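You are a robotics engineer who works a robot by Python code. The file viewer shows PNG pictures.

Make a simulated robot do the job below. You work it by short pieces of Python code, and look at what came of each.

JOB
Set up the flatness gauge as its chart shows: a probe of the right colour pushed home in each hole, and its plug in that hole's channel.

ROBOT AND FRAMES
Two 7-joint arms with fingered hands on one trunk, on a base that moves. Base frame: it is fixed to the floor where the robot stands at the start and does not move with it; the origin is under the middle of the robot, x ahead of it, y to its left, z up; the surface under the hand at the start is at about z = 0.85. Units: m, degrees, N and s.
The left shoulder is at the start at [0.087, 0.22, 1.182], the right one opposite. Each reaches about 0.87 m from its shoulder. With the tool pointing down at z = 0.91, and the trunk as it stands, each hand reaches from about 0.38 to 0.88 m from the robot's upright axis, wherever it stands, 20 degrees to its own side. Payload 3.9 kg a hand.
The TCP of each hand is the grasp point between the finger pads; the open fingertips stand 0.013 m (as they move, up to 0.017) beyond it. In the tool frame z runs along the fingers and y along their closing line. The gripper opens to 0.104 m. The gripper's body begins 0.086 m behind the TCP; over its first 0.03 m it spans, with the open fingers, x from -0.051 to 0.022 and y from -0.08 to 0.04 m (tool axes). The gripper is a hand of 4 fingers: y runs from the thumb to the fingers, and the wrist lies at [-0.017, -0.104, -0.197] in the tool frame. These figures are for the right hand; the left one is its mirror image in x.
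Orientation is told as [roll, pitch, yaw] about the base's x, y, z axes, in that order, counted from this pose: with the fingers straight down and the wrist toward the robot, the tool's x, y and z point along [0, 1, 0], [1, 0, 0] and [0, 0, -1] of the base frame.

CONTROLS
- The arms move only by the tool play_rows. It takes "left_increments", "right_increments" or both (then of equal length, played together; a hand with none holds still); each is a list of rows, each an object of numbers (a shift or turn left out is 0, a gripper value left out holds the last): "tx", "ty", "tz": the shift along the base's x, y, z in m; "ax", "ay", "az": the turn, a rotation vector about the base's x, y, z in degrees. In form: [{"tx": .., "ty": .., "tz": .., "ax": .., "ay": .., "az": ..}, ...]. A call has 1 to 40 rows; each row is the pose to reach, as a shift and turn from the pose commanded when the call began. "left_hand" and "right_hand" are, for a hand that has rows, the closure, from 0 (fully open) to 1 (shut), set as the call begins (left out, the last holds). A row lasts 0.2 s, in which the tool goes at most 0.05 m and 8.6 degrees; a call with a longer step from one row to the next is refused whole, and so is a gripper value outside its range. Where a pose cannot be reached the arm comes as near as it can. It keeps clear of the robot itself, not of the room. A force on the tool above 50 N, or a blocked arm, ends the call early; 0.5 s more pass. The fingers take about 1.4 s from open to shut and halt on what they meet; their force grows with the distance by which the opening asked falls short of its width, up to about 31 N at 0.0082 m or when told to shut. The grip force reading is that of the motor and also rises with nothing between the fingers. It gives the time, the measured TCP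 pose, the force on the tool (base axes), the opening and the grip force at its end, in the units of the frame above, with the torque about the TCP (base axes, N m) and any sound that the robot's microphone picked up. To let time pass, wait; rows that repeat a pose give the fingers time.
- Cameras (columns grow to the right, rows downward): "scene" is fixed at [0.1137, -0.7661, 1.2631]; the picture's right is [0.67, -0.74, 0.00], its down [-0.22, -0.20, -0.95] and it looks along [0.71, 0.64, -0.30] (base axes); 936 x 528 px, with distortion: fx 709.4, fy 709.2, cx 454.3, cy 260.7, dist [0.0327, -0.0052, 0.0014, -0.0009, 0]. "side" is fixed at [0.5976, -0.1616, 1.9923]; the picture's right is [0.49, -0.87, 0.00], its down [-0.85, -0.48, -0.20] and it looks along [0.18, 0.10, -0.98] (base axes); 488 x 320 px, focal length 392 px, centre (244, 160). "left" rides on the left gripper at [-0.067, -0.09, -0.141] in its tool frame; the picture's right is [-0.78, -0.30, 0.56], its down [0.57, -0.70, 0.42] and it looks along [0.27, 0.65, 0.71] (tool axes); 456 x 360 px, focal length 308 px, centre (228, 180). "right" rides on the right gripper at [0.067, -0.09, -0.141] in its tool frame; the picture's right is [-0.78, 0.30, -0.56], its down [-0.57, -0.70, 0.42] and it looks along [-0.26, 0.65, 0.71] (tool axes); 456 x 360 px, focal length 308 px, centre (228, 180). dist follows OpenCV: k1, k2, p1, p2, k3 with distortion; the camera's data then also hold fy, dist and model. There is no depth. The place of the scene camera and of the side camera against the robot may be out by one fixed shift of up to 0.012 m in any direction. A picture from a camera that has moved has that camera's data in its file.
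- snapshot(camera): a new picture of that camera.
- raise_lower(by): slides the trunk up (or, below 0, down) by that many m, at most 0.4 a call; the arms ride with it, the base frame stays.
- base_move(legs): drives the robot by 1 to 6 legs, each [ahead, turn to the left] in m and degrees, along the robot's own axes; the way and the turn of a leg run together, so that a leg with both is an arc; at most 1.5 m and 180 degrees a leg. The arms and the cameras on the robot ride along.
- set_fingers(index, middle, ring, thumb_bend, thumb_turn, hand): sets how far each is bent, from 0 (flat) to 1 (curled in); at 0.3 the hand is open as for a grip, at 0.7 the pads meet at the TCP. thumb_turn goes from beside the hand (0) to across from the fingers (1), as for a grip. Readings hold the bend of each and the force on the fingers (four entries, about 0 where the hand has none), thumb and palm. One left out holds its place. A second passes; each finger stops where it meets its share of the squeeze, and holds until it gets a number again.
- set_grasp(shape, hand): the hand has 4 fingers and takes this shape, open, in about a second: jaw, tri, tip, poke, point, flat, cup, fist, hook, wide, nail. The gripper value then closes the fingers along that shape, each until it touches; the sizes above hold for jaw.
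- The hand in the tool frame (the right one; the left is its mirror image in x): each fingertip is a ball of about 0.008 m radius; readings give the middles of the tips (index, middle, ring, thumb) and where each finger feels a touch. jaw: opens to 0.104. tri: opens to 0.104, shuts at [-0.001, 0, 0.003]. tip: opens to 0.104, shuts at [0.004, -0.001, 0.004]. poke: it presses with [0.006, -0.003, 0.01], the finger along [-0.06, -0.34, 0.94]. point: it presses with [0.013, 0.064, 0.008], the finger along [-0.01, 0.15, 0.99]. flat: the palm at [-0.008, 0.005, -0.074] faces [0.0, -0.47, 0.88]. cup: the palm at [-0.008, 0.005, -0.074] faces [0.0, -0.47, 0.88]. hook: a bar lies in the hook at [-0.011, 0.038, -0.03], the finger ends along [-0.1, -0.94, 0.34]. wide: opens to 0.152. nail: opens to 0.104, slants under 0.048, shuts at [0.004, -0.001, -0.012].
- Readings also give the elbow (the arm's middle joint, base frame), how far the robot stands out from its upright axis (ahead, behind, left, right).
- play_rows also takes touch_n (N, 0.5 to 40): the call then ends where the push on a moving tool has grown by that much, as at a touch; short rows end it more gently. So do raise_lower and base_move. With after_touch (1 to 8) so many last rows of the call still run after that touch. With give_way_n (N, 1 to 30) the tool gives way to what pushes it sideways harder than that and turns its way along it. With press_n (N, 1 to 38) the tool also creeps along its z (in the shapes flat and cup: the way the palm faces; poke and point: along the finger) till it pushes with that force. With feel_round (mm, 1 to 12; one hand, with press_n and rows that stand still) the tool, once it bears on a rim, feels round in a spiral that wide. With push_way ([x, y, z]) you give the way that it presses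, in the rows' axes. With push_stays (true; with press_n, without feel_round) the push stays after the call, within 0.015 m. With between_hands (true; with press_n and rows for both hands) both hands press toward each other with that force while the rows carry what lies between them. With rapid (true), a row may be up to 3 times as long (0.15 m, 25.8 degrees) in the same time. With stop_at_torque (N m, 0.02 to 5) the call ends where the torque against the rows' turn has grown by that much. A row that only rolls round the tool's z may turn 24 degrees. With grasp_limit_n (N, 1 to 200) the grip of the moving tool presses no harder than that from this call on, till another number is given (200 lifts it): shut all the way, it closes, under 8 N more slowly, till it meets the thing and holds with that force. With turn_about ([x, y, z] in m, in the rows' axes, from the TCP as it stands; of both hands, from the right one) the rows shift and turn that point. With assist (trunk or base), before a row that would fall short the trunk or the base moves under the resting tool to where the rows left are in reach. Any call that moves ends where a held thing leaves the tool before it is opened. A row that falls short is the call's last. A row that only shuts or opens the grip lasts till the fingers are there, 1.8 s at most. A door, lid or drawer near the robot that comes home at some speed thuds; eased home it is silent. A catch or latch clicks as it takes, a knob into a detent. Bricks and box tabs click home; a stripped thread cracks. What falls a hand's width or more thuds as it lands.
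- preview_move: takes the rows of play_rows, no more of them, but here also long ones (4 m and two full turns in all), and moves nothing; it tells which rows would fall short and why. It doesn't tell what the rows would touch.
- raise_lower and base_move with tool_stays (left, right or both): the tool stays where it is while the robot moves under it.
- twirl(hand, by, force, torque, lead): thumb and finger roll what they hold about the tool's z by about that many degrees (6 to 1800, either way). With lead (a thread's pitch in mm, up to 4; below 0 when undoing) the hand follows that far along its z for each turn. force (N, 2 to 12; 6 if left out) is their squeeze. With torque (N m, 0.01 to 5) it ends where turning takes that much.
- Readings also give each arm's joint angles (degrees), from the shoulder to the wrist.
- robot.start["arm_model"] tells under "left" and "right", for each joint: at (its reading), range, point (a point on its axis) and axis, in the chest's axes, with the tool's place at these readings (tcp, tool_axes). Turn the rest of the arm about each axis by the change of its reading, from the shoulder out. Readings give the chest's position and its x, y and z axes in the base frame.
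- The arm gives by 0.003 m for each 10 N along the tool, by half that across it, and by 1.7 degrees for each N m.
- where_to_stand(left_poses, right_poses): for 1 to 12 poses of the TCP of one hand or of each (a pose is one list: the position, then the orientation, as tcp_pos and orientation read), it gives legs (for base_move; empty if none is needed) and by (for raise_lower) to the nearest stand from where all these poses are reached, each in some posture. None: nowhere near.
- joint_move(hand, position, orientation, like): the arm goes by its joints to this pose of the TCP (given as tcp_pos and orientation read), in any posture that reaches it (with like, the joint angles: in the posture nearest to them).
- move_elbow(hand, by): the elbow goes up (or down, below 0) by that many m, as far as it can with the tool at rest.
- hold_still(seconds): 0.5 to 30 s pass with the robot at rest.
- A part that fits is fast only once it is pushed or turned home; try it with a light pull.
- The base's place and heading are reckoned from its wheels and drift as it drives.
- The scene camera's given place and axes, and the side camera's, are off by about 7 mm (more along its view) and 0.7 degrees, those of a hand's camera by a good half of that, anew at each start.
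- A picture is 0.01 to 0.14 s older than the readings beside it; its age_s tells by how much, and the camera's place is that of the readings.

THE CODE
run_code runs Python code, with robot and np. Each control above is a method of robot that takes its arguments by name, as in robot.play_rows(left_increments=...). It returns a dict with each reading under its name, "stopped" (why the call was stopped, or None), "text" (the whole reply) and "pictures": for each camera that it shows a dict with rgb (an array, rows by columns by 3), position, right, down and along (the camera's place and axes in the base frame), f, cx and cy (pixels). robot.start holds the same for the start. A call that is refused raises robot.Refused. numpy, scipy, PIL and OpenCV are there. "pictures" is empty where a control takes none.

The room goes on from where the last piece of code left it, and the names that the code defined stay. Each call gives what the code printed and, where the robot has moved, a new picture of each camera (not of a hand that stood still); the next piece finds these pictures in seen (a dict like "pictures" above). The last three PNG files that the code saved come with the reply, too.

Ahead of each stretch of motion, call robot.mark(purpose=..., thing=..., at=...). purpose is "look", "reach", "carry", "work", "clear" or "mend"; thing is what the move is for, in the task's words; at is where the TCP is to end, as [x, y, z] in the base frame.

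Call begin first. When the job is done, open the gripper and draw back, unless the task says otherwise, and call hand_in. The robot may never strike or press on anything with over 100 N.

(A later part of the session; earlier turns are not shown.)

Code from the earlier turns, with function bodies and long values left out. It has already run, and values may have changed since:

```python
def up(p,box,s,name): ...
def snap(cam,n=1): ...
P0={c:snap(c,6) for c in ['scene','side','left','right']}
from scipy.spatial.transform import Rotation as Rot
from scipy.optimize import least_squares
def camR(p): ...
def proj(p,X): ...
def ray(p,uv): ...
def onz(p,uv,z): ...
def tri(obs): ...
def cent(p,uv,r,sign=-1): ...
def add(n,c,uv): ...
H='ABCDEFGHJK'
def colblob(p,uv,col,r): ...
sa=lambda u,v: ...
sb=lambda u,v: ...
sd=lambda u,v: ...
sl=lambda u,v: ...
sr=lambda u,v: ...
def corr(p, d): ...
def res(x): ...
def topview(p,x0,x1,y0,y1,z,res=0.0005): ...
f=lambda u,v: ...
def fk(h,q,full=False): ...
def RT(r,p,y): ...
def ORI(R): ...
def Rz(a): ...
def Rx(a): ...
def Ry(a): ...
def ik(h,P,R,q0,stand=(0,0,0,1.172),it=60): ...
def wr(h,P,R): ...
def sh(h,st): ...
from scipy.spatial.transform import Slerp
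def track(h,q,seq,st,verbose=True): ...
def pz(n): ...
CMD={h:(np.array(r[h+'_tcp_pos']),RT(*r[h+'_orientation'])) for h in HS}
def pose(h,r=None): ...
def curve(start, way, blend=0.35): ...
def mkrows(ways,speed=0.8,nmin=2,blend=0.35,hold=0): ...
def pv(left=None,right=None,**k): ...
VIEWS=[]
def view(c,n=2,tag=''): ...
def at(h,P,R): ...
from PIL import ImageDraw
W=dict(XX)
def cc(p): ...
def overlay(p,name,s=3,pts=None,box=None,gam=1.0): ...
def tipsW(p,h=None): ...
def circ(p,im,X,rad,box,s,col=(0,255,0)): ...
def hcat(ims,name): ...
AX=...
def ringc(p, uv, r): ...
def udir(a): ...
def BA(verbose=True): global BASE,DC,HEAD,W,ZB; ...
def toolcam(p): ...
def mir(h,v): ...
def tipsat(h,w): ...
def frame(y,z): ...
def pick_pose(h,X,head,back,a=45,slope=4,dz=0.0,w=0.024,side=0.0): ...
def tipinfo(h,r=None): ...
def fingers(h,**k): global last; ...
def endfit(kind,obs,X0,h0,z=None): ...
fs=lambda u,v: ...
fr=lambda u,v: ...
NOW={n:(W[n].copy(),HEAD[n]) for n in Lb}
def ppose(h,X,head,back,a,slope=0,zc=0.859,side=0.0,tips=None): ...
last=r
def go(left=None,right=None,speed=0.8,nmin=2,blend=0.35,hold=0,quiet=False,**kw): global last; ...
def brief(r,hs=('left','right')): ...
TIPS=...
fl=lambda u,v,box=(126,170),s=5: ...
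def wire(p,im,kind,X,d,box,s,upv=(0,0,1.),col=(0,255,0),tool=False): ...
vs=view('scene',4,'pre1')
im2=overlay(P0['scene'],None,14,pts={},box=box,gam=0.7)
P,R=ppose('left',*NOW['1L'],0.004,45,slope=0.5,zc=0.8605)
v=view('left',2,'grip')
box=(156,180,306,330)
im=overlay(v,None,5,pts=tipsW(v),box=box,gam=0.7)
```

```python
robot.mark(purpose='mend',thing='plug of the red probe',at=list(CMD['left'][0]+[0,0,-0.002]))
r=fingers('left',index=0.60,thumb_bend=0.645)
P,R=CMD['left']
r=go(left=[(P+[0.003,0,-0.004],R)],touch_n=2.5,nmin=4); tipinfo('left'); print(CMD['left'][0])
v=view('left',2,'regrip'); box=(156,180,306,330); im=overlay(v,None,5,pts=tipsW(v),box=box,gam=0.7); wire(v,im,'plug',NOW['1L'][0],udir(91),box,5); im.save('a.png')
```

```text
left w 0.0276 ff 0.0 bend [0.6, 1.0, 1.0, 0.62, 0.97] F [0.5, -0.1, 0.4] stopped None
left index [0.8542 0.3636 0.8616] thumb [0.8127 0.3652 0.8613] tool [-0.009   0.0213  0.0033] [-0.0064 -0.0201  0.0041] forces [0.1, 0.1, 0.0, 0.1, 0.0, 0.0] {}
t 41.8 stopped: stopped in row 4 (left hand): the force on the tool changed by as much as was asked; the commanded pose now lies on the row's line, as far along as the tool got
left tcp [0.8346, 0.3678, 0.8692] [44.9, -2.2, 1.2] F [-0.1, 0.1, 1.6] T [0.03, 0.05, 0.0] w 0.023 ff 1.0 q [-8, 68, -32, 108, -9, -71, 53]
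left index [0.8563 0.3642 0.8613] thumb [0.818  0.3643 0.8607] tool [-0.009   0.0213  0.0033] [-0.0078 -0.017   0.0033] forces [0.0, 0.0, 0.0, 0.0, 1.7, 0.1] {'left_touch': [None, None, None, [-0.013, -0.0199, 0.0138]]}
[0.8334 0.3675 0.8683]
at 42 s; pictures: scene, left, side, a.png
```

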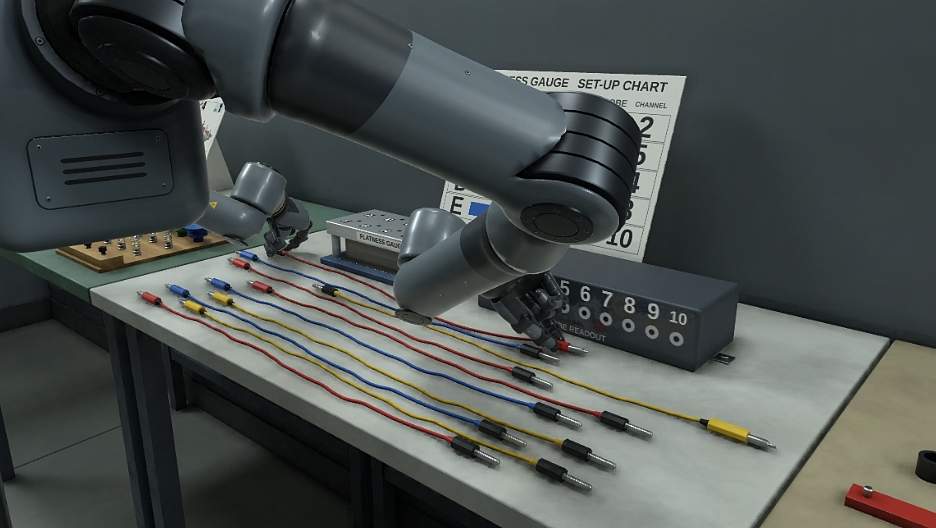

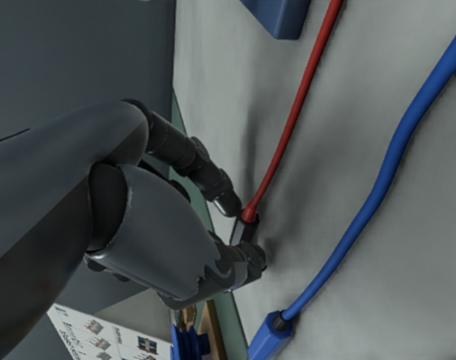

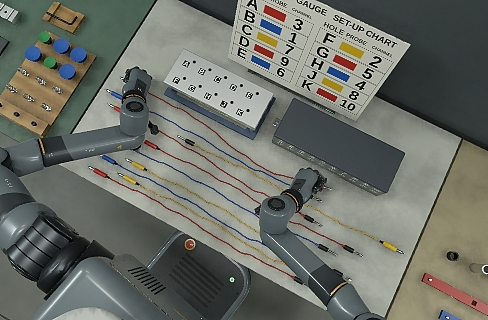

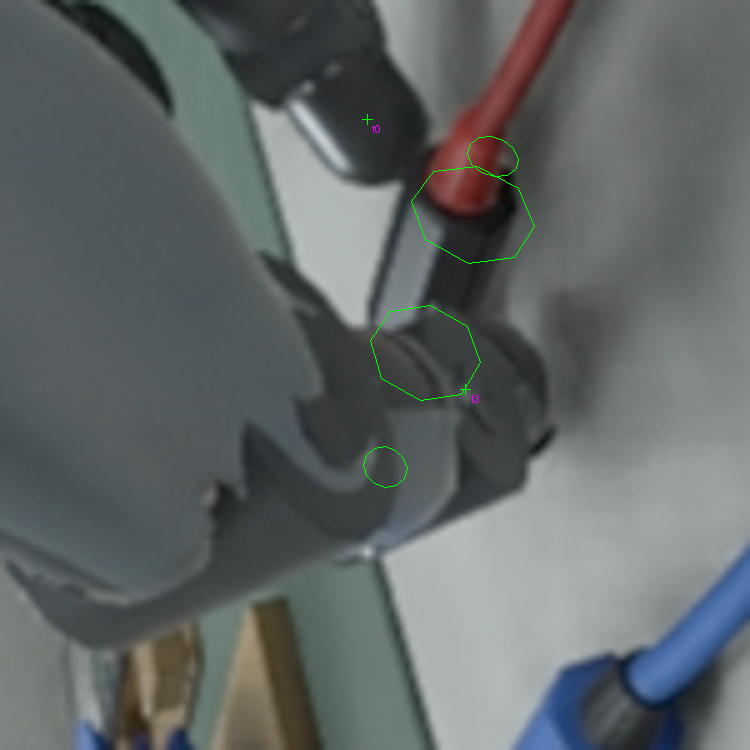

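```python
r=fingers('left',index=0.80,thumb_bend=0.71)
def gripinfo(h):
    t=np.array(last[h+'_fingertips']); c=last.get(h+'_touch') or [None]*4; y=(t[0]-t[3]); y/=np.linalg.norm(y); o=[]
    for i in (0,3):
        if c[i] is not None:
            d=np.array(c[i])-t[i]; o.append((np.round(d*1000,1).tolist(),round(float(np.degrees(np.arccos(abs(d@y)/np.linalg.norm(d)))))))
    print(h,'pinch centre',(t[0]+t[3])/2,'line',y,'contacts',o)
gripinfo('left'); gripinfo('right')
v=view('left',2,'grip'); box=(156,180,306,330); im=overlay(v,None,5,pts=tipsW(v),box=box,gam=0.7); im.save('a.png')
```

```text
left w 0.0081 ff 8.1 bend [0.72, 1.0, 1.0, 0.7, 0.95] F [-0.5, 2.2, 5.9] stopped None
left index [0.8403 0.3616 0.867 ] thumb [0.8192 0.3646 0.8605] tool [-0.007   0.0067 -0.0011] [-0.0086 -0.0146  0.0053] forces [6.4, 0.0, 0.0, 0.1, 10.0, 0.0] {'left_touch': [[-0.011, 0.0035, 0.0059], None, None, [-0.0131, -0.012, 0.0079]]}
left pinch centre [-0.0078 -0.004   0.0021] line [ 0.0718  0.9552 -0.287 ] contacts [([-4.0, -3.2, 7.0], 52), ([-4.5, 2.6, 2.6], 76)]
right pinch centre [0.0079 0.0065 0.0032] line [-0.0123  0.9871  0.1597] contacts [([1.4, -4.7, 0.1], 19), ([1.1, 6.9, 2.5], 14)]
at 43 s; pictures: scene, left, side, a.png
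```

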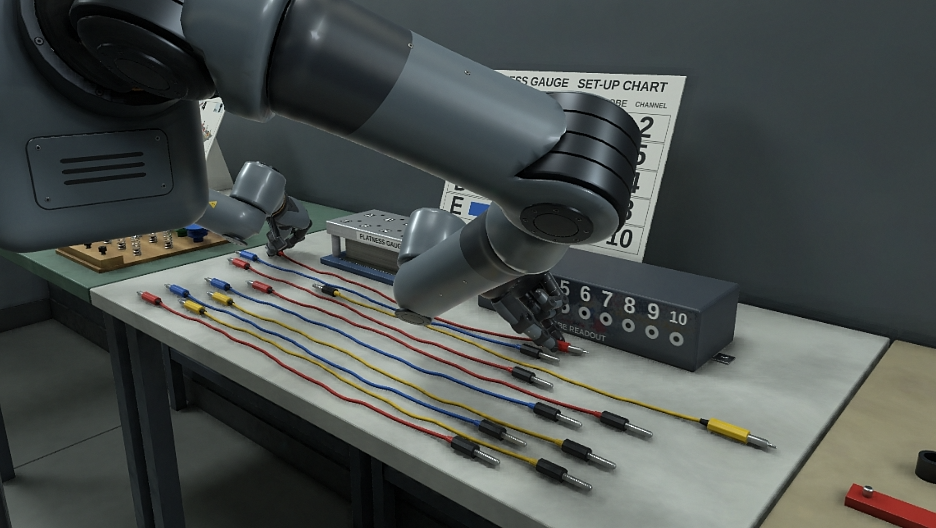

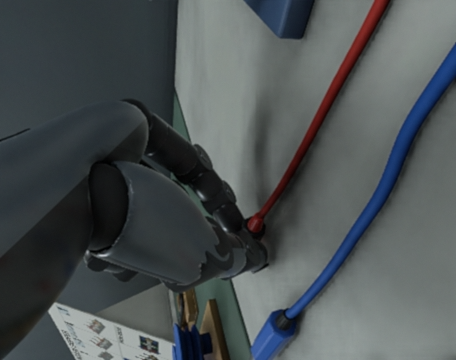

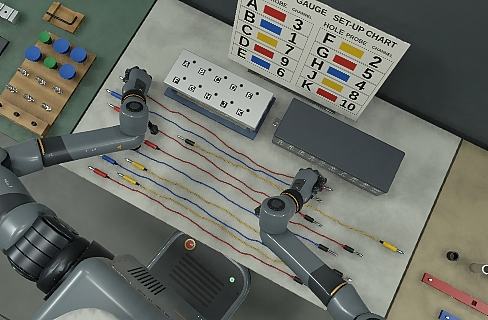

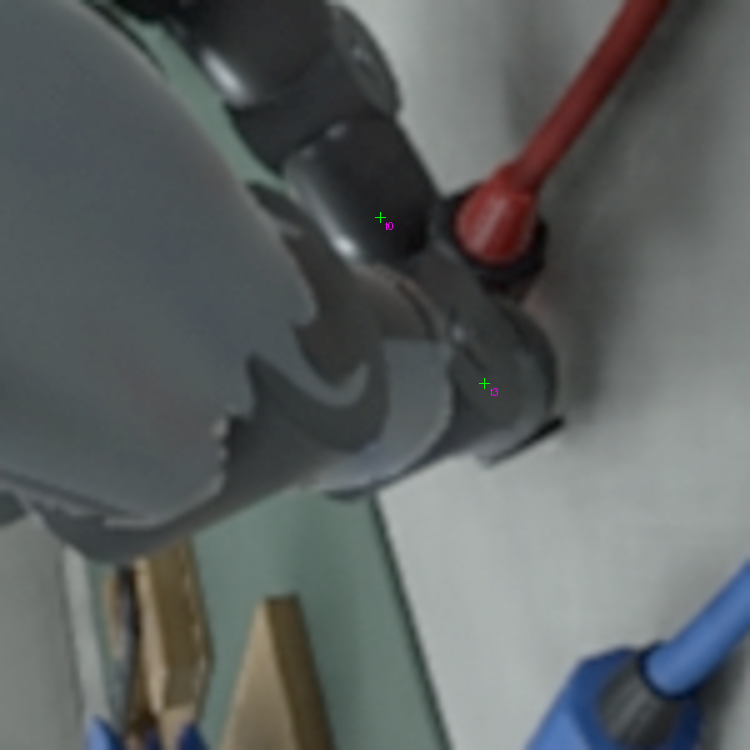

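```python
r=fingers('left',index=0.585,thumb_bend=0.635)
TIPS['left']=(np.array([-0.008,0.019,0.0045]),np.array([-0.0070,-0.0100,0.0030]))
P,R=ppose('left',np.array([0.833,0.369,ZB]),91,0.004,0,slope=0,zc=0.868); print(P,ORI(R))
r=go(left=[(CMD['left'][0]+[0,0,0.005],CMD['left'][1]),(P,R)],speed=0.8,blend=0.15); tipinfo('left')
v=view('left',2,'up'); box=(156,180,336,330); im=overlay(v,None,5,pts=tipsW(v),box=box,gam=0.7); wire(v,im,'plug',NOW['1L'][0],udir(91),box,5); im.save('a.png')
```

```text
left w 0.0252 ff 0.8 bend [0.59, 1.0, 1.0, 0.63, 0.96] F [-1.3, -1.4, 0.6] stopped None
left index [0.8555 0.3631 0.8597] thumb [0.8157 0.364  0.8614] tool [-0.0095  0.022   0.0042] [-0.0061 -0.0177  0.003 ] forces [0.0, 0.0, 0.1, 0.0, 1.3, 0.0] {'left_touch': [None, None, None, [-0.0124, -0.0203, 0.0123]]}
[0.8271 0.3722 0.8715] [-0.1021 -2.9574  2.9776]
t 46.3 stopped: None
left tcp [0.8293, 0.3723, 0.8714] [0.0, -3.0, 3.0] F [0.2, -0.2, -0.7] T [-0.01, 0.0, 0.0] w 0.0274 ff 0.0 q [-30, 80, -7, 109, 31, -27, 57]
left index [0.8534 0.3647 0.8685] thumb [0.8111 0.3638 0.867 ] tool [-0.0089  0.0235  0.0041] [-0.0075 -0.0188  0.0034] forces [0.0, 0.1, 0.0, 0.0, 0.1, 0.0] {}
at 46 s; pictures: scene, left, side, a.png
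```

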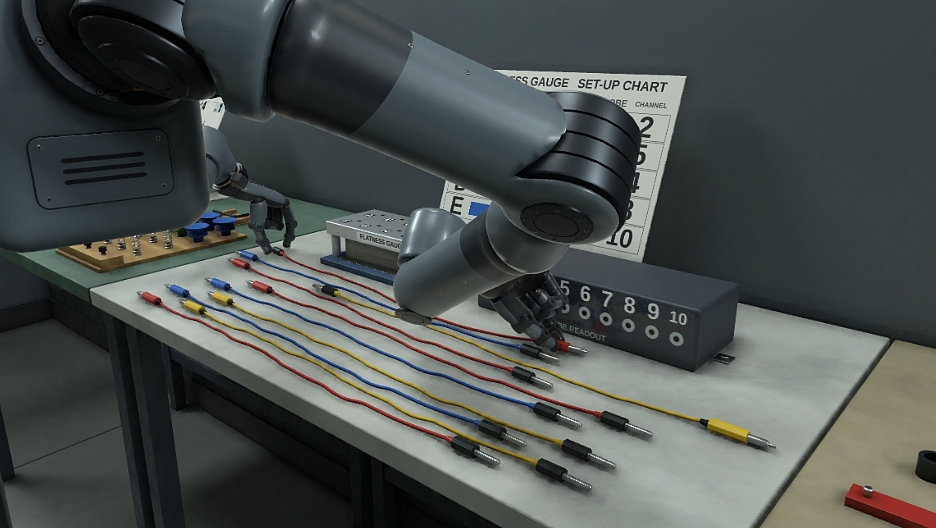

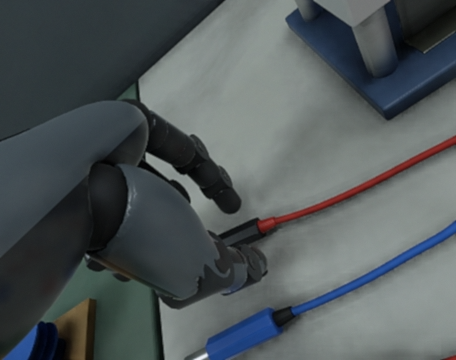

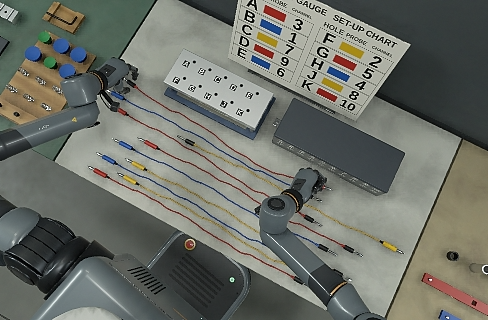

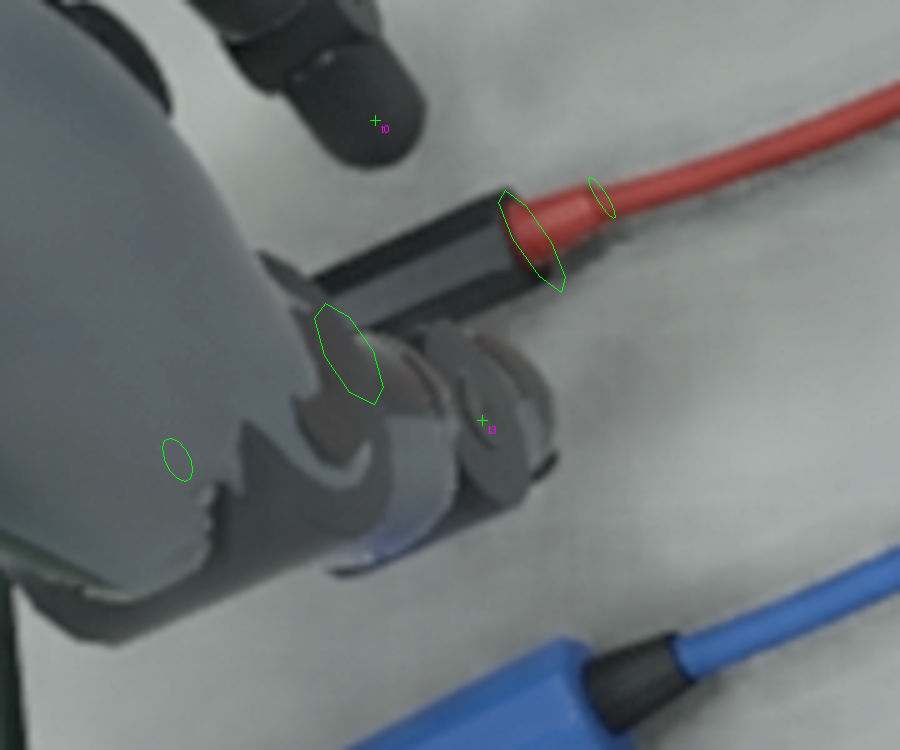

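```python
f5=lambda u,v:fl(u,v,(156,180),5)
NOW['1L']=endfit('plug',[(v,'rear',f5(528,236)),(v,'boot',f5(603,200)),(v,'front',f5(336,322))],W['1L'],90)
P,R=ppose('left',*NOW['1L'],0.005,0,slope=-1.5,zc=0.8595); print(P,ORI(R))
robot.mark(purpose='reach',thing='plug of the red probe',at=list(P))
r=go(left=[(P+[0,0,0.004],R),(P-[0,0,0.002],R)],touch_n=2.0,nmin=4,grasp_limit_n=10); tipinfo('left'); print(CMD['left'][0])
r=fingers('left',index=0.70,thumb_bend=0.71); gripinfo('left')
```

```text
plug [ 0.8369  0.3693 83.2415] [-0.1 -0.2 -0.6  0.3  0.8 -0.1]
[0.8314 0.3723 0.8628] [-0.154  -4.4565 -4.7776]
t 47.8 stopped: stopped in row 4 (left hand): the force on the tool changed by as much as was asked; the commanded pose now lies on the row's line, as far along as the tool got
left tcp [0.8312, 0.3716, 0.8653] [0.0, -4.5, -4.2] F [0.1, 0.8, 1.2] T [0.02, 0.01, 0.04] w 0.0273 ff 0.4 q [-29, 84, -11, 106, 34, -18, 51]
left index [0.8542 0.361  0.8631] thumb [0.8122 0.3655 0.8604] tool [-0.0089  0.0235  0.0041] [-0.0075 -0.0188  0.0034] forces [0.0, 0.1, 0.0, 0.1, 0.3, 0.0] {'left_touch': [None, None, None, [-0.0118, -0.0215, 0.0133]]}
[0.8311 0.3723 0.8655]
left w 0.0099 ff 2.3 bend [0.62, 1.0, 1.0, 0.72, 0.98] F [-0.4, -0.4, 0.5] stopped None
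left index [0.8495 0.3618 0.8631] thumb [0.8239 0.3645 0.861 ] tool [-0.0082  0.0187  0.0034] [-0.0074 -0.0071  0.0034] forces [2.1, 0.0, 0.0, 0.1, 1.9, 0.0] {'left_touch': [[-0.008, 0.0118, 0.0059], None, None, [-0.0067, 0.0, 0.0062]]}
left pinch centre [-0.0078  0.0058  0.0034] line [-0.031   0.9995  0.    ] contacts [([0.2, -6.9, 2.5], 20), ([0.7, 7.1, 2.8], 23)]
at 49 s; pictures: scene, left, side
```

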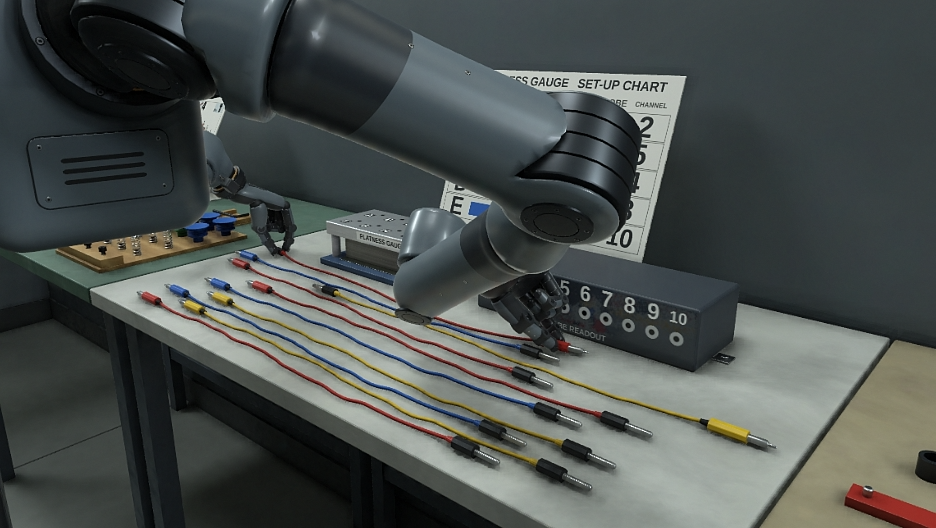

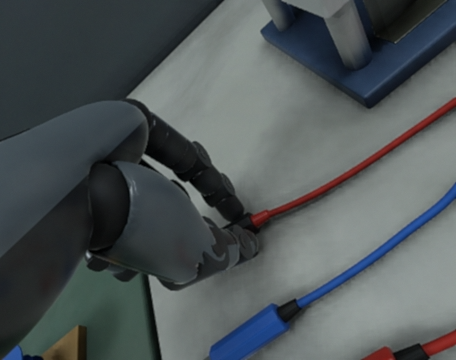

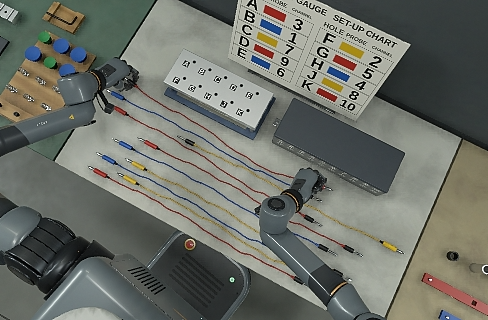

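```python
def pivot_way(h,head,a,zi,zt,tips=None,start=None,steps=4):
    t=np.array(last[h+'_fingertips']); I,T=tips or (t[0],t[3]); M=(I+T)/2
    Pc,Rc=start or CMD[h]; Iw,Tw=Pc+Rc@I,Pc+Rc@T; Mw=(Iw+Tw)/2; L=np.linalg.norm(I-T)
    d=udir(head); n=np.cross(d,[0,0,1.]); n*=np.sign(n@(Iw-Tw))
    Rt=Rot.from_rotvec(np.cross([0,0,-1.],d)*np.radians(a)).as_matrix()@Rc
    dz=(Rt@(I-T))[2]; ang=np.arcsin((zi-zt)/L)-np.arcsin(dz/L)
    R1=Rot.from_rotvec(np.cross(n,[0,0,1.])*ang).as_matrix()@Rt
    rv=Rot.from_matrix(R1@Rc.T).as_rotvec(); way=[]
    for u in np.arange(1,steps+1)/steps:
        R=Rot.from_rotvec(rv*u).as_matrix()@Rc; C=Mw.copy(); C[2]+=((zi+zt)/2-Mw[2])*u
        way.append((C-R@M,R))
    return way
way=pivot_way('left',NOW['1L'][1],40,0.8606,0.8613)
t=np.array(last['left_fingertips'])
for P,R in way: print(P+R@t[0],P+R@t[3],ORI(R))
robot.mark(purpose='reach',thing='plug of the red probe',at=list(way[-1][0]))
r=go(left=way,speed=0.8,blend=0.1,grasp_limit_n=28); tipinfo('left'); gripinfo('left')
if not r['stopped']:
    r=fingers('left',index=0.75,thumb_bend=0.75); gripinfo('left')
v=view('left',2,'grip'); box=(156,180,306,330); im=overlay(v,None,5,pts=tipsW(v),box=box,gam=0.7); im.save('a.png')
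```

```text
[0.8493 0.3624 0.8628] [0.8238 0.3657 0.8614] [ 9.895  -3.42   -5.5051]
[0.8493 0.3622 0.8621] [0.8238 0.3659 0.8614] [19.9162 -2.2798 -6.4688]
[0.8493 0.3621 0.8614] [0.8238 0.366  0.8613] [29.9109 -0.9897 -7.2189]
[0.8493 0.362  0.8606] [0.8238 0.3661 0.8613] [39.8867  0.4109 -7.7335]
t 51.1 stopped: None
left tcp [0.832, 0.3684, 0.8686] [40.0, 0.0, -7.5] F [0.0, 0.2, 1.8] T [-0.02, -0.02, 0.0] w 0.0102 ff 2.8 q [-15, 71, -25, 111, -5, -58, 48]
left index [0.8485 0.3633 0.86  ] thumb [0.8236 0.3667 0.8627] tool [-0.0078  0.017   0.0047] [-0.0059 -0.0081  0.0027] forces [3.0, 0.1, 0.0, 0.0, 2.9, 0.1] {'left_touch': [[-0.0083, 0.0125, 0.0063], None, None, [-0.0077, -0.0009, 0.0048]]}
left pinch centre [-0.0069  0.0045  0.0037] line [-0.0752  0.994   0.0792] contacts [([-0.5, -4.5, 1.6], 26), ([-1.8, 7.2, 2.1], 15)]
left w 0.0072 ff 15.7 bend [0.57, 1.0, 1.0, 0.76, 0.97] F [-1.5, 0.1, 4.6] stopped None
left index [0.8542 0.3608 0.8596] thumb [0.8323 0.3597 0.8636] tool [-0.0093  0.0236  0.005 ] [-0.0098  0.0021 -0.0006] forces [14.9, 0.0, 0.0, 0.0, 16.4, 0.0] {'left_touch': [[-0.0112, 0.0185, 0.0056], None, None, [-0.0111, 0.0069, 0.0022]]}
left pinch centre [-0.0095  0.0129  0.0022] line [0.0225 0.9675 0.252 ] contacts [([-1.9, -5.1, 0.6], 28), ([-1.3, 4.8, 2.8], 21)]
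at 52 s; pictures: scene, left, side, a.png
```

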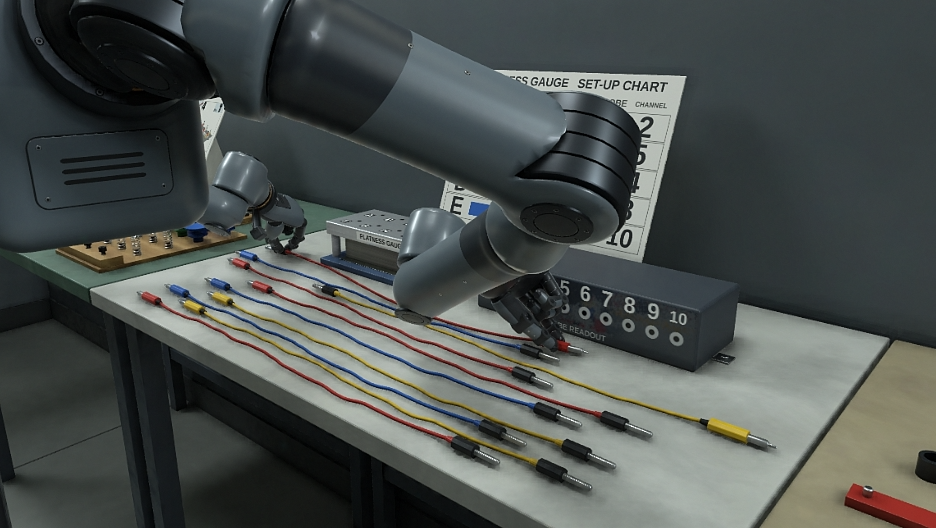

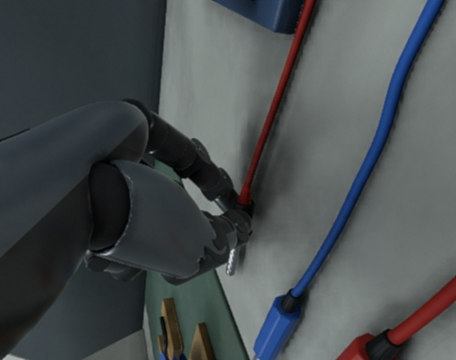

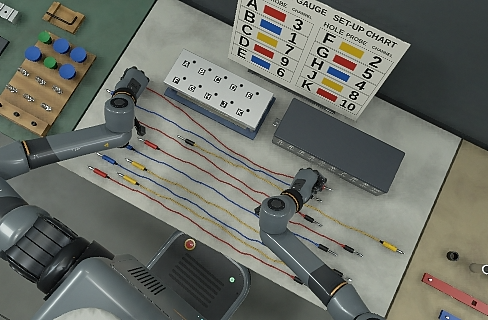

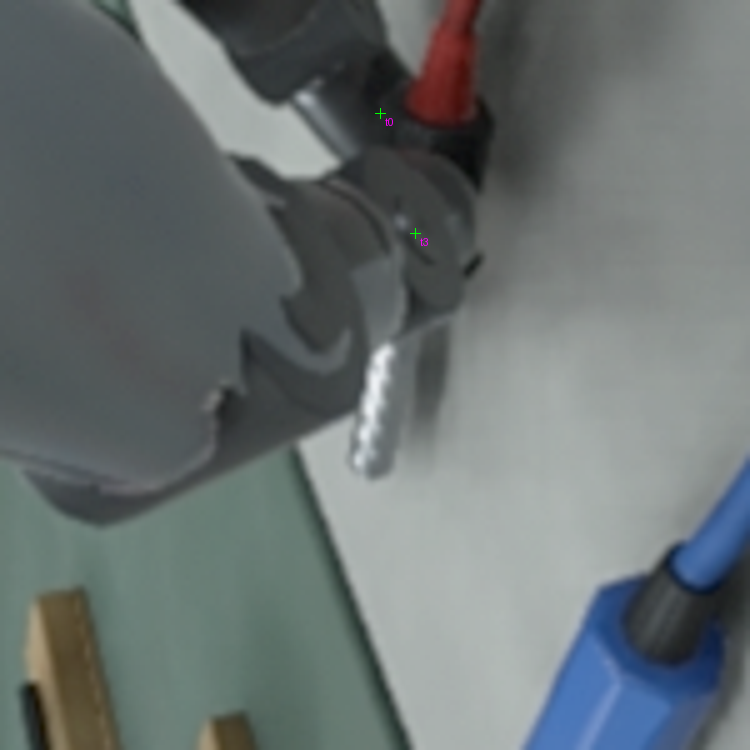

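```python
Pl,Rl=CMD['left']; Pr,Rr=CMD['right']
robot.mark(purpose='carry',thing='red probe to hole K',at=[0.914,0.0,0.96])
r=go(left=[(Pl+[0,0,0.02],Rl),(Pl+[-0.02,-0.03,0.09],Rl)],right=[(Pr+[0,0,0.02],Rr),(Pr+[-0.01,0.03,0.11],Rx(20)@Rr)],speed=0.6)
gripinfo('left'); gripinfo('right')
vl=view('left',2,'held'); vr=view('right',2,'held'); vs=view('scene',3,'held')
bl=(186,180,286,300); br=(170,180,270,300)
hcat([overlay(vl,None,7,pts=tipsW(vl),box=bl,gam=0.7),overlay(vr,None,7,pts=tipsW(vr),box=br,gam=0.7)],'a.png')
def boxat(p,X,w,h):
    u,v=proj(cc(p),X)[0]; return (int(u-w/2),int(v-h/2),int(u-w/2)+w,int(v-h/2)+h)
b1=boxat(vs,pose('left')[0],70,70); b2=boxat(vs,pose('right')[0],100,70); print(b1,b2)
hcat([overlay(vs,None,9,pts={},box=b1,gam=0.7),overlay(vs,None,9,pts={},box=b2,gam=0.7)],'b.png')
```

```text
t 53.0 stopped: stopped in row 3 (left hand): the held thing left the tool; the commanded pose is now the measured one
left tcp [0.8305, 0.3652, 0.8886] [39.7, 0.2, -7.5] F [-0.1, 0.4, 0.1] T [-0.03, 0.01, 0.01] w 0.0 ff 0.2 q [-17, 74, -23, 114, -3, -60, 48]
right tcp [0.8263, -0.2788, 0.8968] [-40.8, -4.1, 17.3] F [-0.2, -0.4, -0.5] T [-0.02, 0.01, -0.01] w 0.0079 ff 9.6 q [56, 49, -94, 111, 0, -79, 63]
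left pinch centre [-0.0089  0.0086  0.0014] line [0.2    0.8093 0.5523] contacts []
right pinch centre [0.0079 0.0073 0.0032] line [-0.0131  0.9845  0.175 ] contacts [([2.2, -5.6, 0.7], 27), ([1.1, 5.2, 3.1], 23)]
(239, 201, 309, 271) (504, 283, 604, 353)
at 53 s; pictures: scene, right, left, side, a.png, b.png
```

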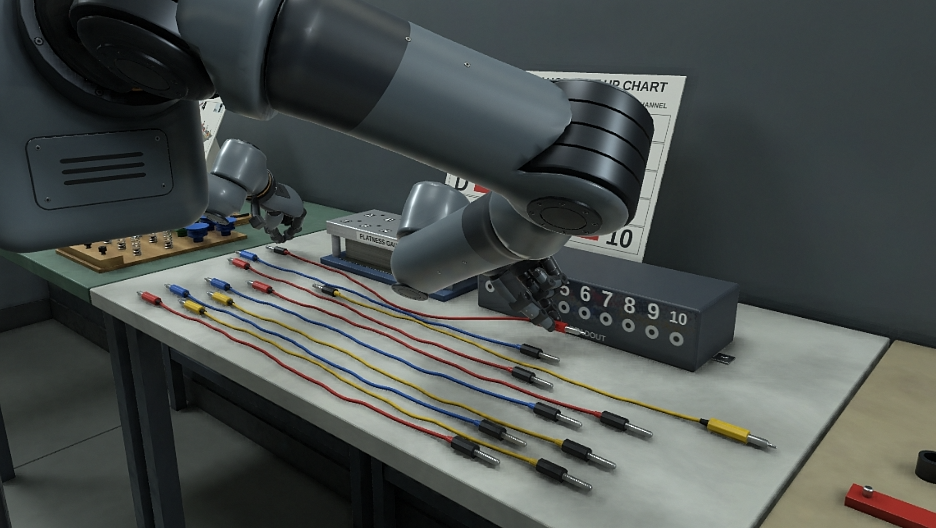

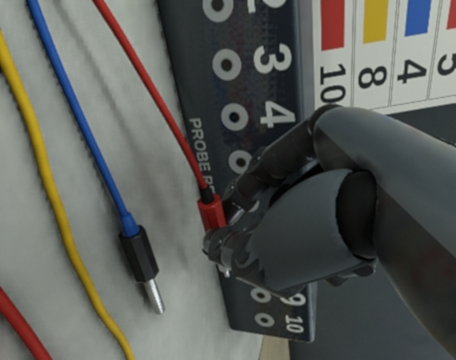

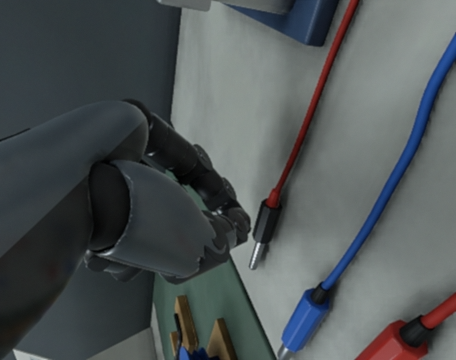

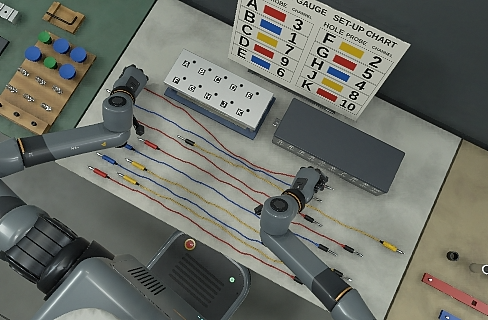

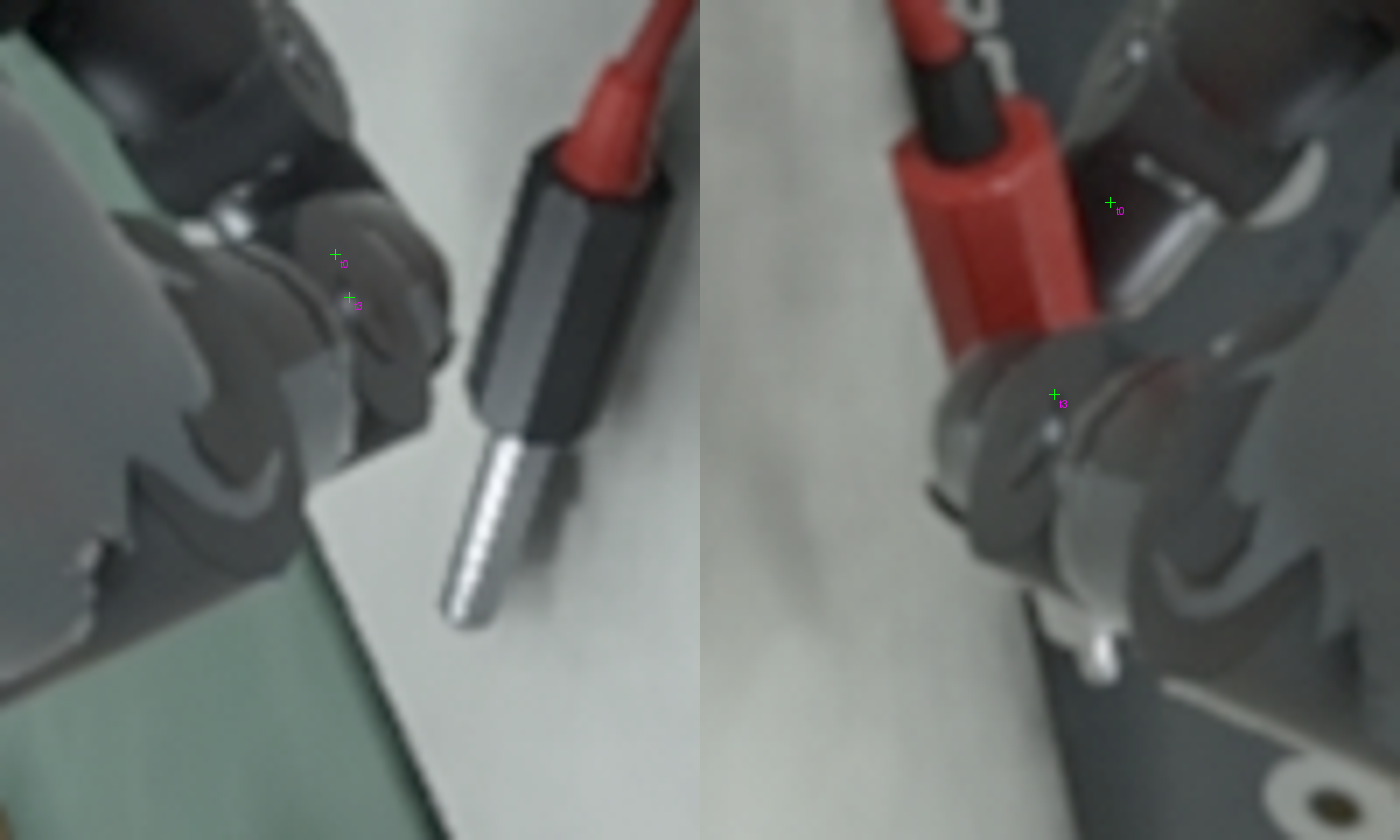

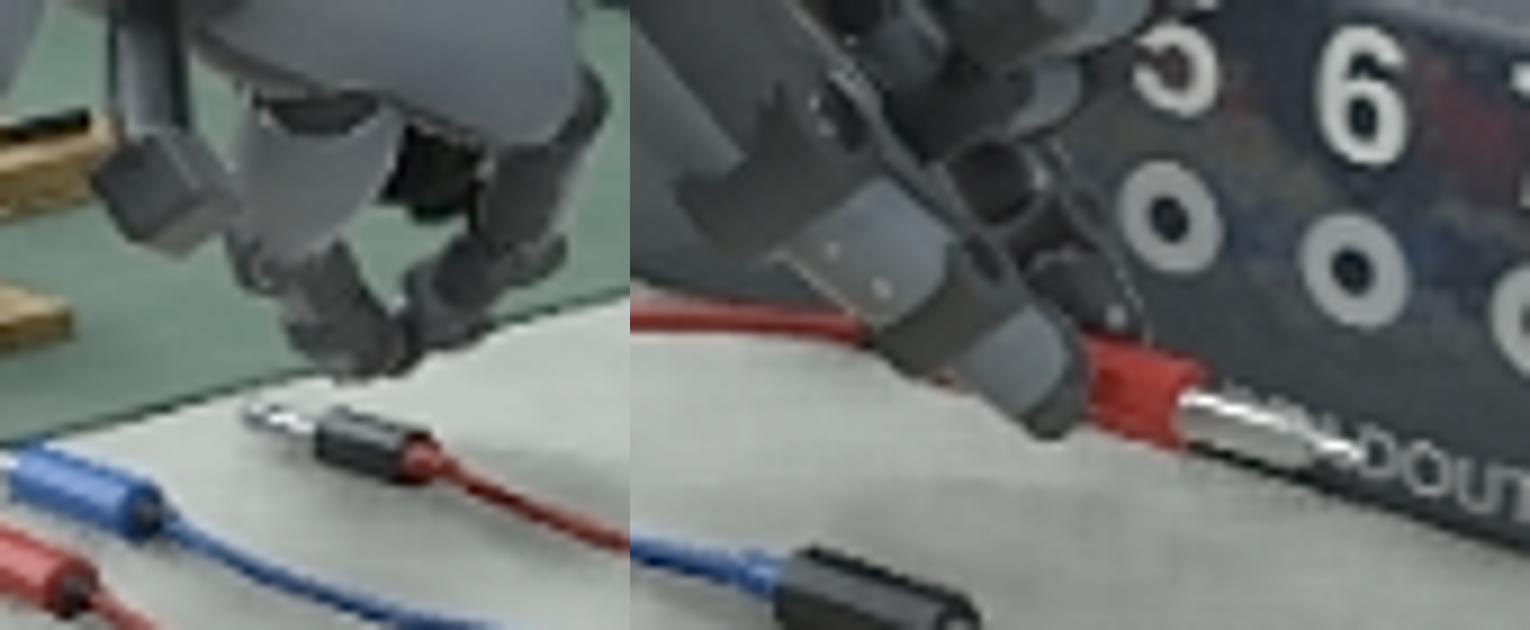

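```python
f7=lambda u,v:fl(u,v,(186,180),7)
NOW['1L']=endfit('plug',[(vl,'rear',f7(608,168)),(vl,'boot',f7(635,75)),(vl,'tip',f7(468,608))],W['1L'],90)
def fit3(kind,obs,X0,d0,prior=None,verbose=True):
    d0=np.array(d0,float)/np.linalg.norm(d0); a=np.cross(d0,[.3,.5,.8]); a/=np.linalg.norm(a); b=np.cross(d0,a)
    def un(x): d=d0+x[3]*a+x[4]*b; return x[:3],d/np.linalg.norm(d)
    def f(x):
        X,d=un(x); r=[(proj(q,X+d*AX[kind][k])[0]-np.array(uv))/s for q,k,uv,s in obs]
        if prior is not None:
            e=prior[0]-X; r.append((e-d*(e@d))/prior[1])
        return np.concatenate(r)
    s=least_squares(f,np.r_[X0,0,0],x_scale=[.001]*3+[.02]*2)
    if verbose: print(kind,*un(s.x),np.round(s.fun,1))
    return un(s.x)
# state of the plug just before the lift (tool frame)
vb=[p for p in VIEWS if p['tag']=='grip'][-1]; t=np.array(vb['tips']); M=(t[0]+t[3])/2
X,d=fit3('plug',[(toolcam(vb),'rear',f5(446,122),1),(toolcam(vb),'boot',f5(458,38),1),(toolcam(vb),'tip',f5(371,462),1)],M,[0.6,0,0.7])
print('pinch along',(M-X)@d,'off',(M-X)-d*((M-X)@d),'world',vb['pose'][0]+vb['pose'][1]@X,vb['pose'][1]@d)
g7=lambda u,v:(170+(u-700)/7,180+v/7); g9=lambda u,v:(b2[0]+(u-630)/9,b2[1]+v/9)
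P,R=vr['pose']; t=np.array(vr['tips']); M=P+R@(t[0]+t[3])/2
X,d=fit3('probe',[(cc(vr),'rear',g7(968,140),1),(cc(vr),'boot',g7(940,50),1),(cc(vr),'tip',g7(1100,665),1),(cc(vs),'tip',g9(1362,457),.6),(cc(vs),'front',g9(1185,408),.6)],M,udir(-72))
print('pinch along',(M-X)@d,'off',(M-X)-d*((M-X)@d),'tool',R.T@(X-P),R.T@d)
```

```text
plug [ 0.8408  0.3654 93.3026] [-0.1 -0.1  0.4 -0.2 -0.6  0.3]
plug [-0.0217 -0.0161 -0.0285] [ 0.6662 -0.0179  0.7455] [-0.6 -0.1  0.5  0.1  0.1  0. ]
pinch along 0.030487111861942903 off [-0.0081  0.0295  0.008 ] world [0.8108 0.3352 0.8773] [ 0.1112  0.9835 -0.1428]
probe [ 0.8281 -0.2726  0.885 ] [ 0.1979 -0.9792 -0.0455] [-0.   0.6  0.2 -0.6  0.9 -0.2  0.3  0.5 -0.6  0.8]
pinch along 0.0007920799660820061 off [0.0044 0.0007 0.0047] tool [0.0119 0.0027 0.0055] [-0.7273 -0.1052  0.6782]
at 53 s; pictures: none, as the robot has not moved
```

```python
def worldtool(p,q):
    P,R=p['pose']; o=dict(q); o['position']=R.T@(q['position']-P)
    for a in ('right','down','along'): o[a]=R.T@q[a]
    return o
tcr=toolcam(vr); tsc=worldtool(vr,cc(vs))
Xt,dt=fit3('probe',[(tcr,'rear',g7(968,140),1),(tcr,'boot',g7(940,50),1),(tcr,'tip',g7(1100,665),1),(tsc,'tip',g9(1362,457),1),(tsc,'front',g9(1185,408),1)],[0.011,0.005,0.007],[-.72,-.1,.68],prior=(np.array([0.0116,0.007,0.007]),0.001))
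HELD={'right':('probe',Xt,dt)}
def ins_pose(h,target,axis,udirn,gap,held=None):
    # tool pose with the held thing's tip at target - axis*gap, and the hand toward udirn
    kind,Xt,dt=held or HELD[h]; axis=np.array(axis,float); axis/=np.linalg.norm(axis)
    Ft=frame(dt,np.array([0,0,-1.])); Fw=frame(axis,np.array(udirn,float)); R=Fw@Ft.T
    return np.array(target)-axis*gap-R@(Xt+dt*AX[kind]['tip']),R
DOWN=np.array([0,0,-1.])
uK=udir(-100)
P,R=ins_pose('right',W['K'],DOWN,uK,0.012); print(P,ORI(R),'cam',P+R@[0.067,-0.09,-0.141])
Pr,Rr=CMD['right']
Rm=Slerp([0,1],Rot.from_matrix([Rr,R]))([0.3,0.75]).as_matrix()
wayK=[(np.array([0.83,-0.23,0.99]),Rm[0]),(np.array([0.885,-0.06,1.04]),Rm[1]),(P+[0,0,0.025],R),(P,R)]
pv(right=wayK,speed=0.7)
```

```text
probe [0.0114 0.0042 0.0073] [-0.7297 -0.1189  0.6734] [-0.  -0.1  0.3 -1.3  0.7 -0.4  1.4  0.7  1.   0.9 -0.3  2.7  0.2]
[ 0.9073 -0.0121  0.9861] [47.296  -6.8277 -3.7386] cam [ 0.7972 -0.0632  1.1192]
rows 17
every row is in reach
right fingertips at the last pose, as now bent (base frame): [[0.923, -0.005, 0.991], [0.891, -0.061, 1.015], [0.888, -0.077, 1.004], [0.901, -0.007, 0.991]]
at 53 s; pictures: scene, side
```

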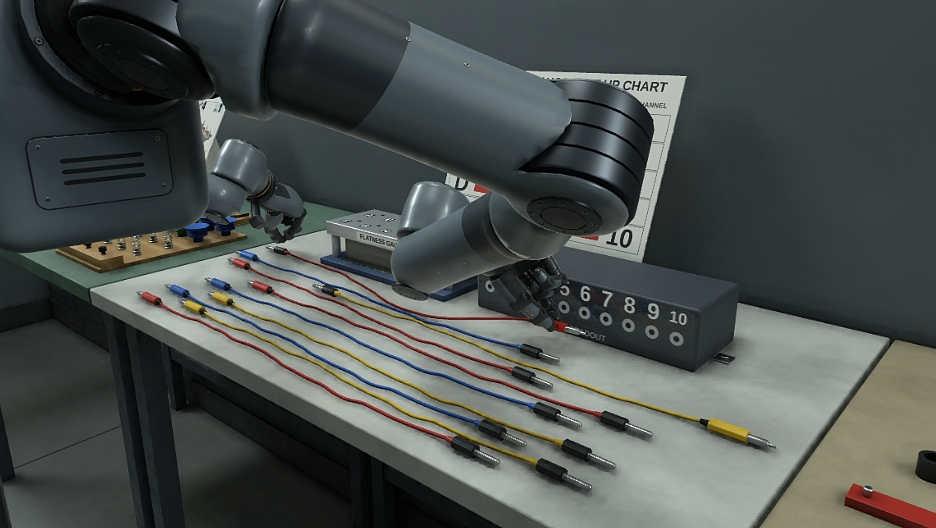

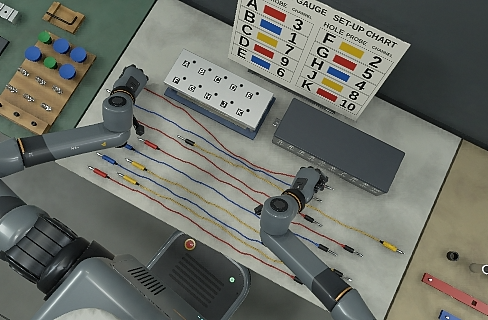

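```python
robot.mark(purpose='carry',thing='red probe to hole K',at=list(P))
r=go(right=wayK,speed=0.7); gripinfo('right')
vr=view('right',2,'K'); vs=view('scene',3,'K')
def heldview(h,p,name=None,s=6,box=None,extra=None):
    kind,Xt,dt=HELD[h]; P,R=pose(h); X=P+R@Xt; d=R@dt
    box=box or boxat(p,X+d*0.02,120,130)
    im=overlay(p,None,s,pts={k:v for k,v in W.items() if k in H or k[0]=='s'},box=box,gam=0.7); wire(p,im,kind,X,d,box,s,upv=R[:,1])
    if name: im.save(name)
    print('box',p['cam'],box,s); return im
hcat([heldview('right',vr),heldview('right',vs)],'a.png')
```

```text
t 55.2 stopped: stopped in row 8 (right hand): the held thing left the tool; the commanded pose is now the measured one
right tcp [0.8337, -0.2111, 0.9943] [-10.3, -9.3, 10.7] F [0.4, 0.2, 0.1] T [0.0, -0.01, 0.04] w 0.0002 ff 0.0 q [58, 56, -77, 123, 20, -69, 71]
right pinch centre [0.0089 0.0066 0.0014] line [-0.0528  0.9119  0.407 ] contacts []
box right (161, 190, 281, 320) 6
box scene (464, 185, 584, 315) 6
at 56 s; pictures: scene, right, side, a.png
```

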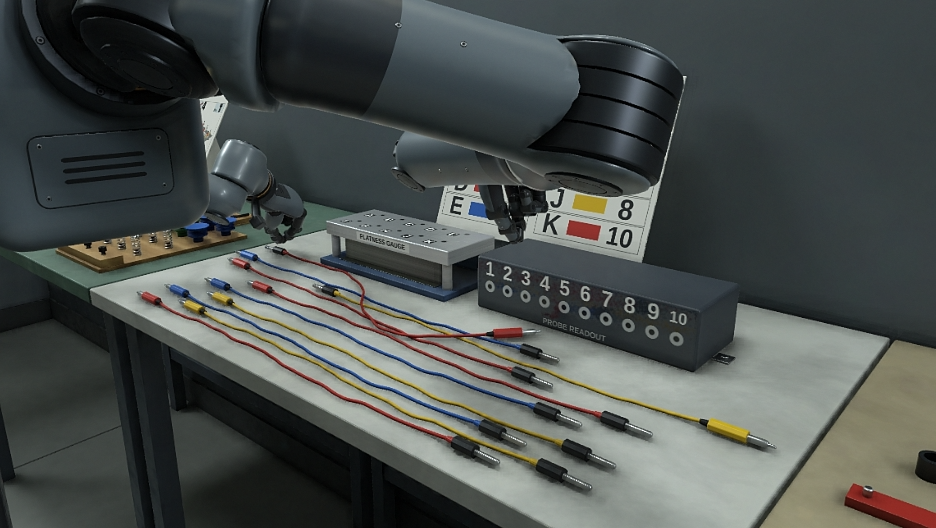

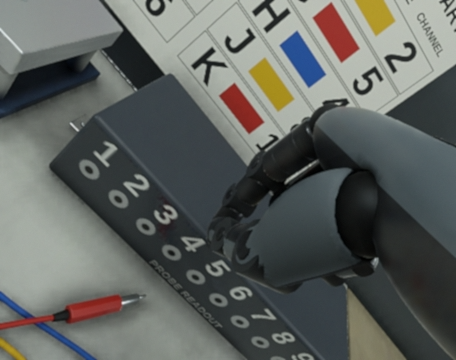

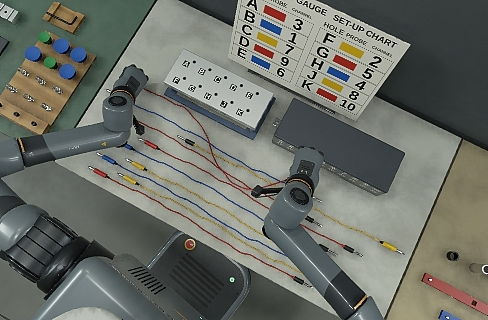

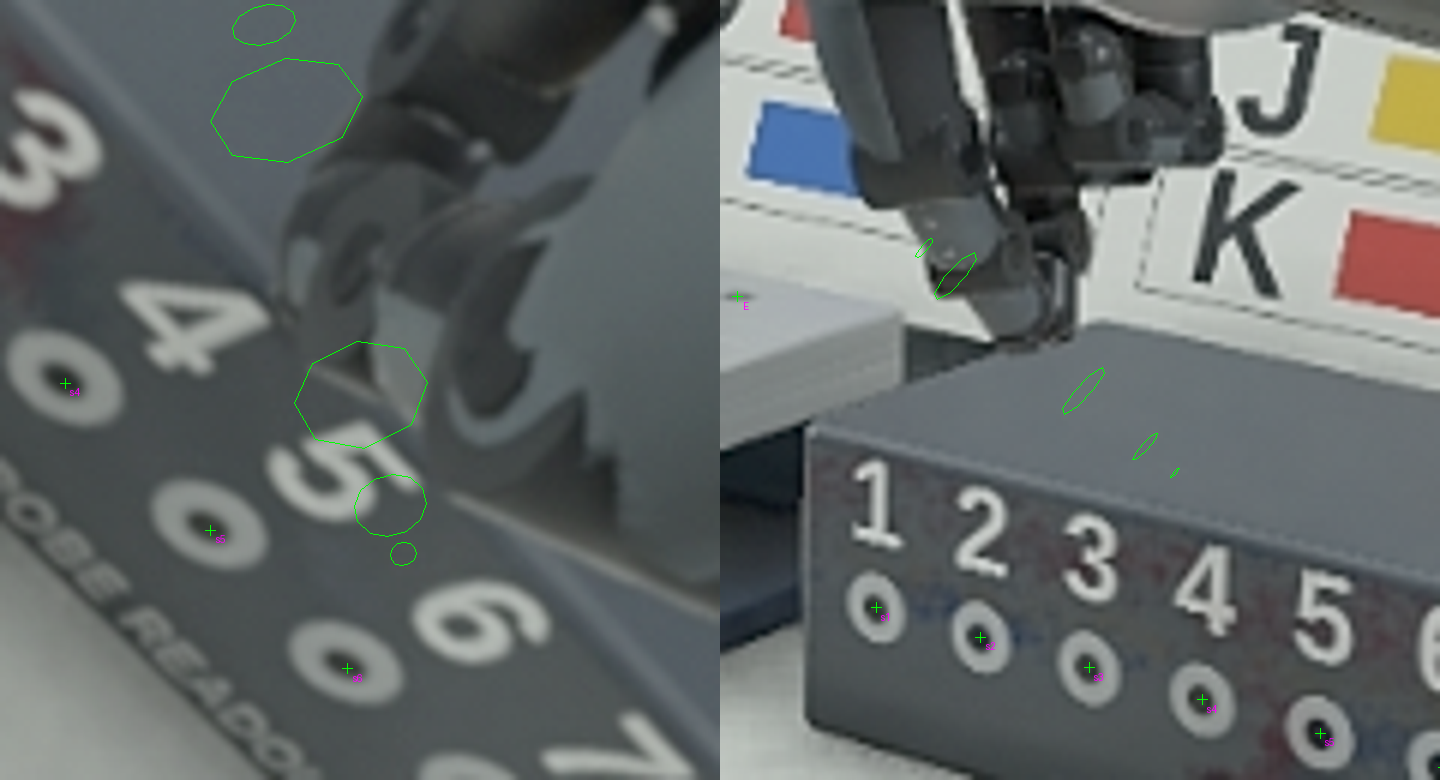

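```python
robot.mark(purpose='mend',thing='red probe',at=[0.82,-0.21,0.865])
r=fingers('right',index=0.76,thumb_bend=0.47,thumb_turn=0.945); print(r['right_fingertips'])
vr=view('right',2,'drop'); vs=view('scene',3,'drop'); vd=view('side',3,'drop')
hcat([overlay(vr,None,5,pts={},box=(0,260,160,360),gam=0.8),overlay(vs,None,8,pts={},box=(465,305,565,368),gam=0.8)],'a.png')
overlay(vr,'b.png',5,pts=tipsW(vr),box=(170,130,330,330),gam=0.6)
```

```text
right w 0.0197 ff 0.1 bend [0.76, 1.0, 1.0, 0.6, 0.94] F [-0.1, 0.5, -0.1] stopped None
right index [ 0.8273 -0.204   0.9964] thumb [ 0.7963 -0.21    0.9829] tool [ 0.0065 -0.0048 -0.005 ] [ 0.0079 -0.0381  0.0032] forces [0.0, 0.1, 0.0, 0.1, 0.1, 0.0] {}
[[0.0065, -0.0048, -0.005], [-0.0107, -0.0064, -0.0561], [-0.0299, -0.0098, -0.0606], [0.0079, -0.0381, 0.0032]]
at 57 s; pictures: scene, right, side, a.png, b.png
```

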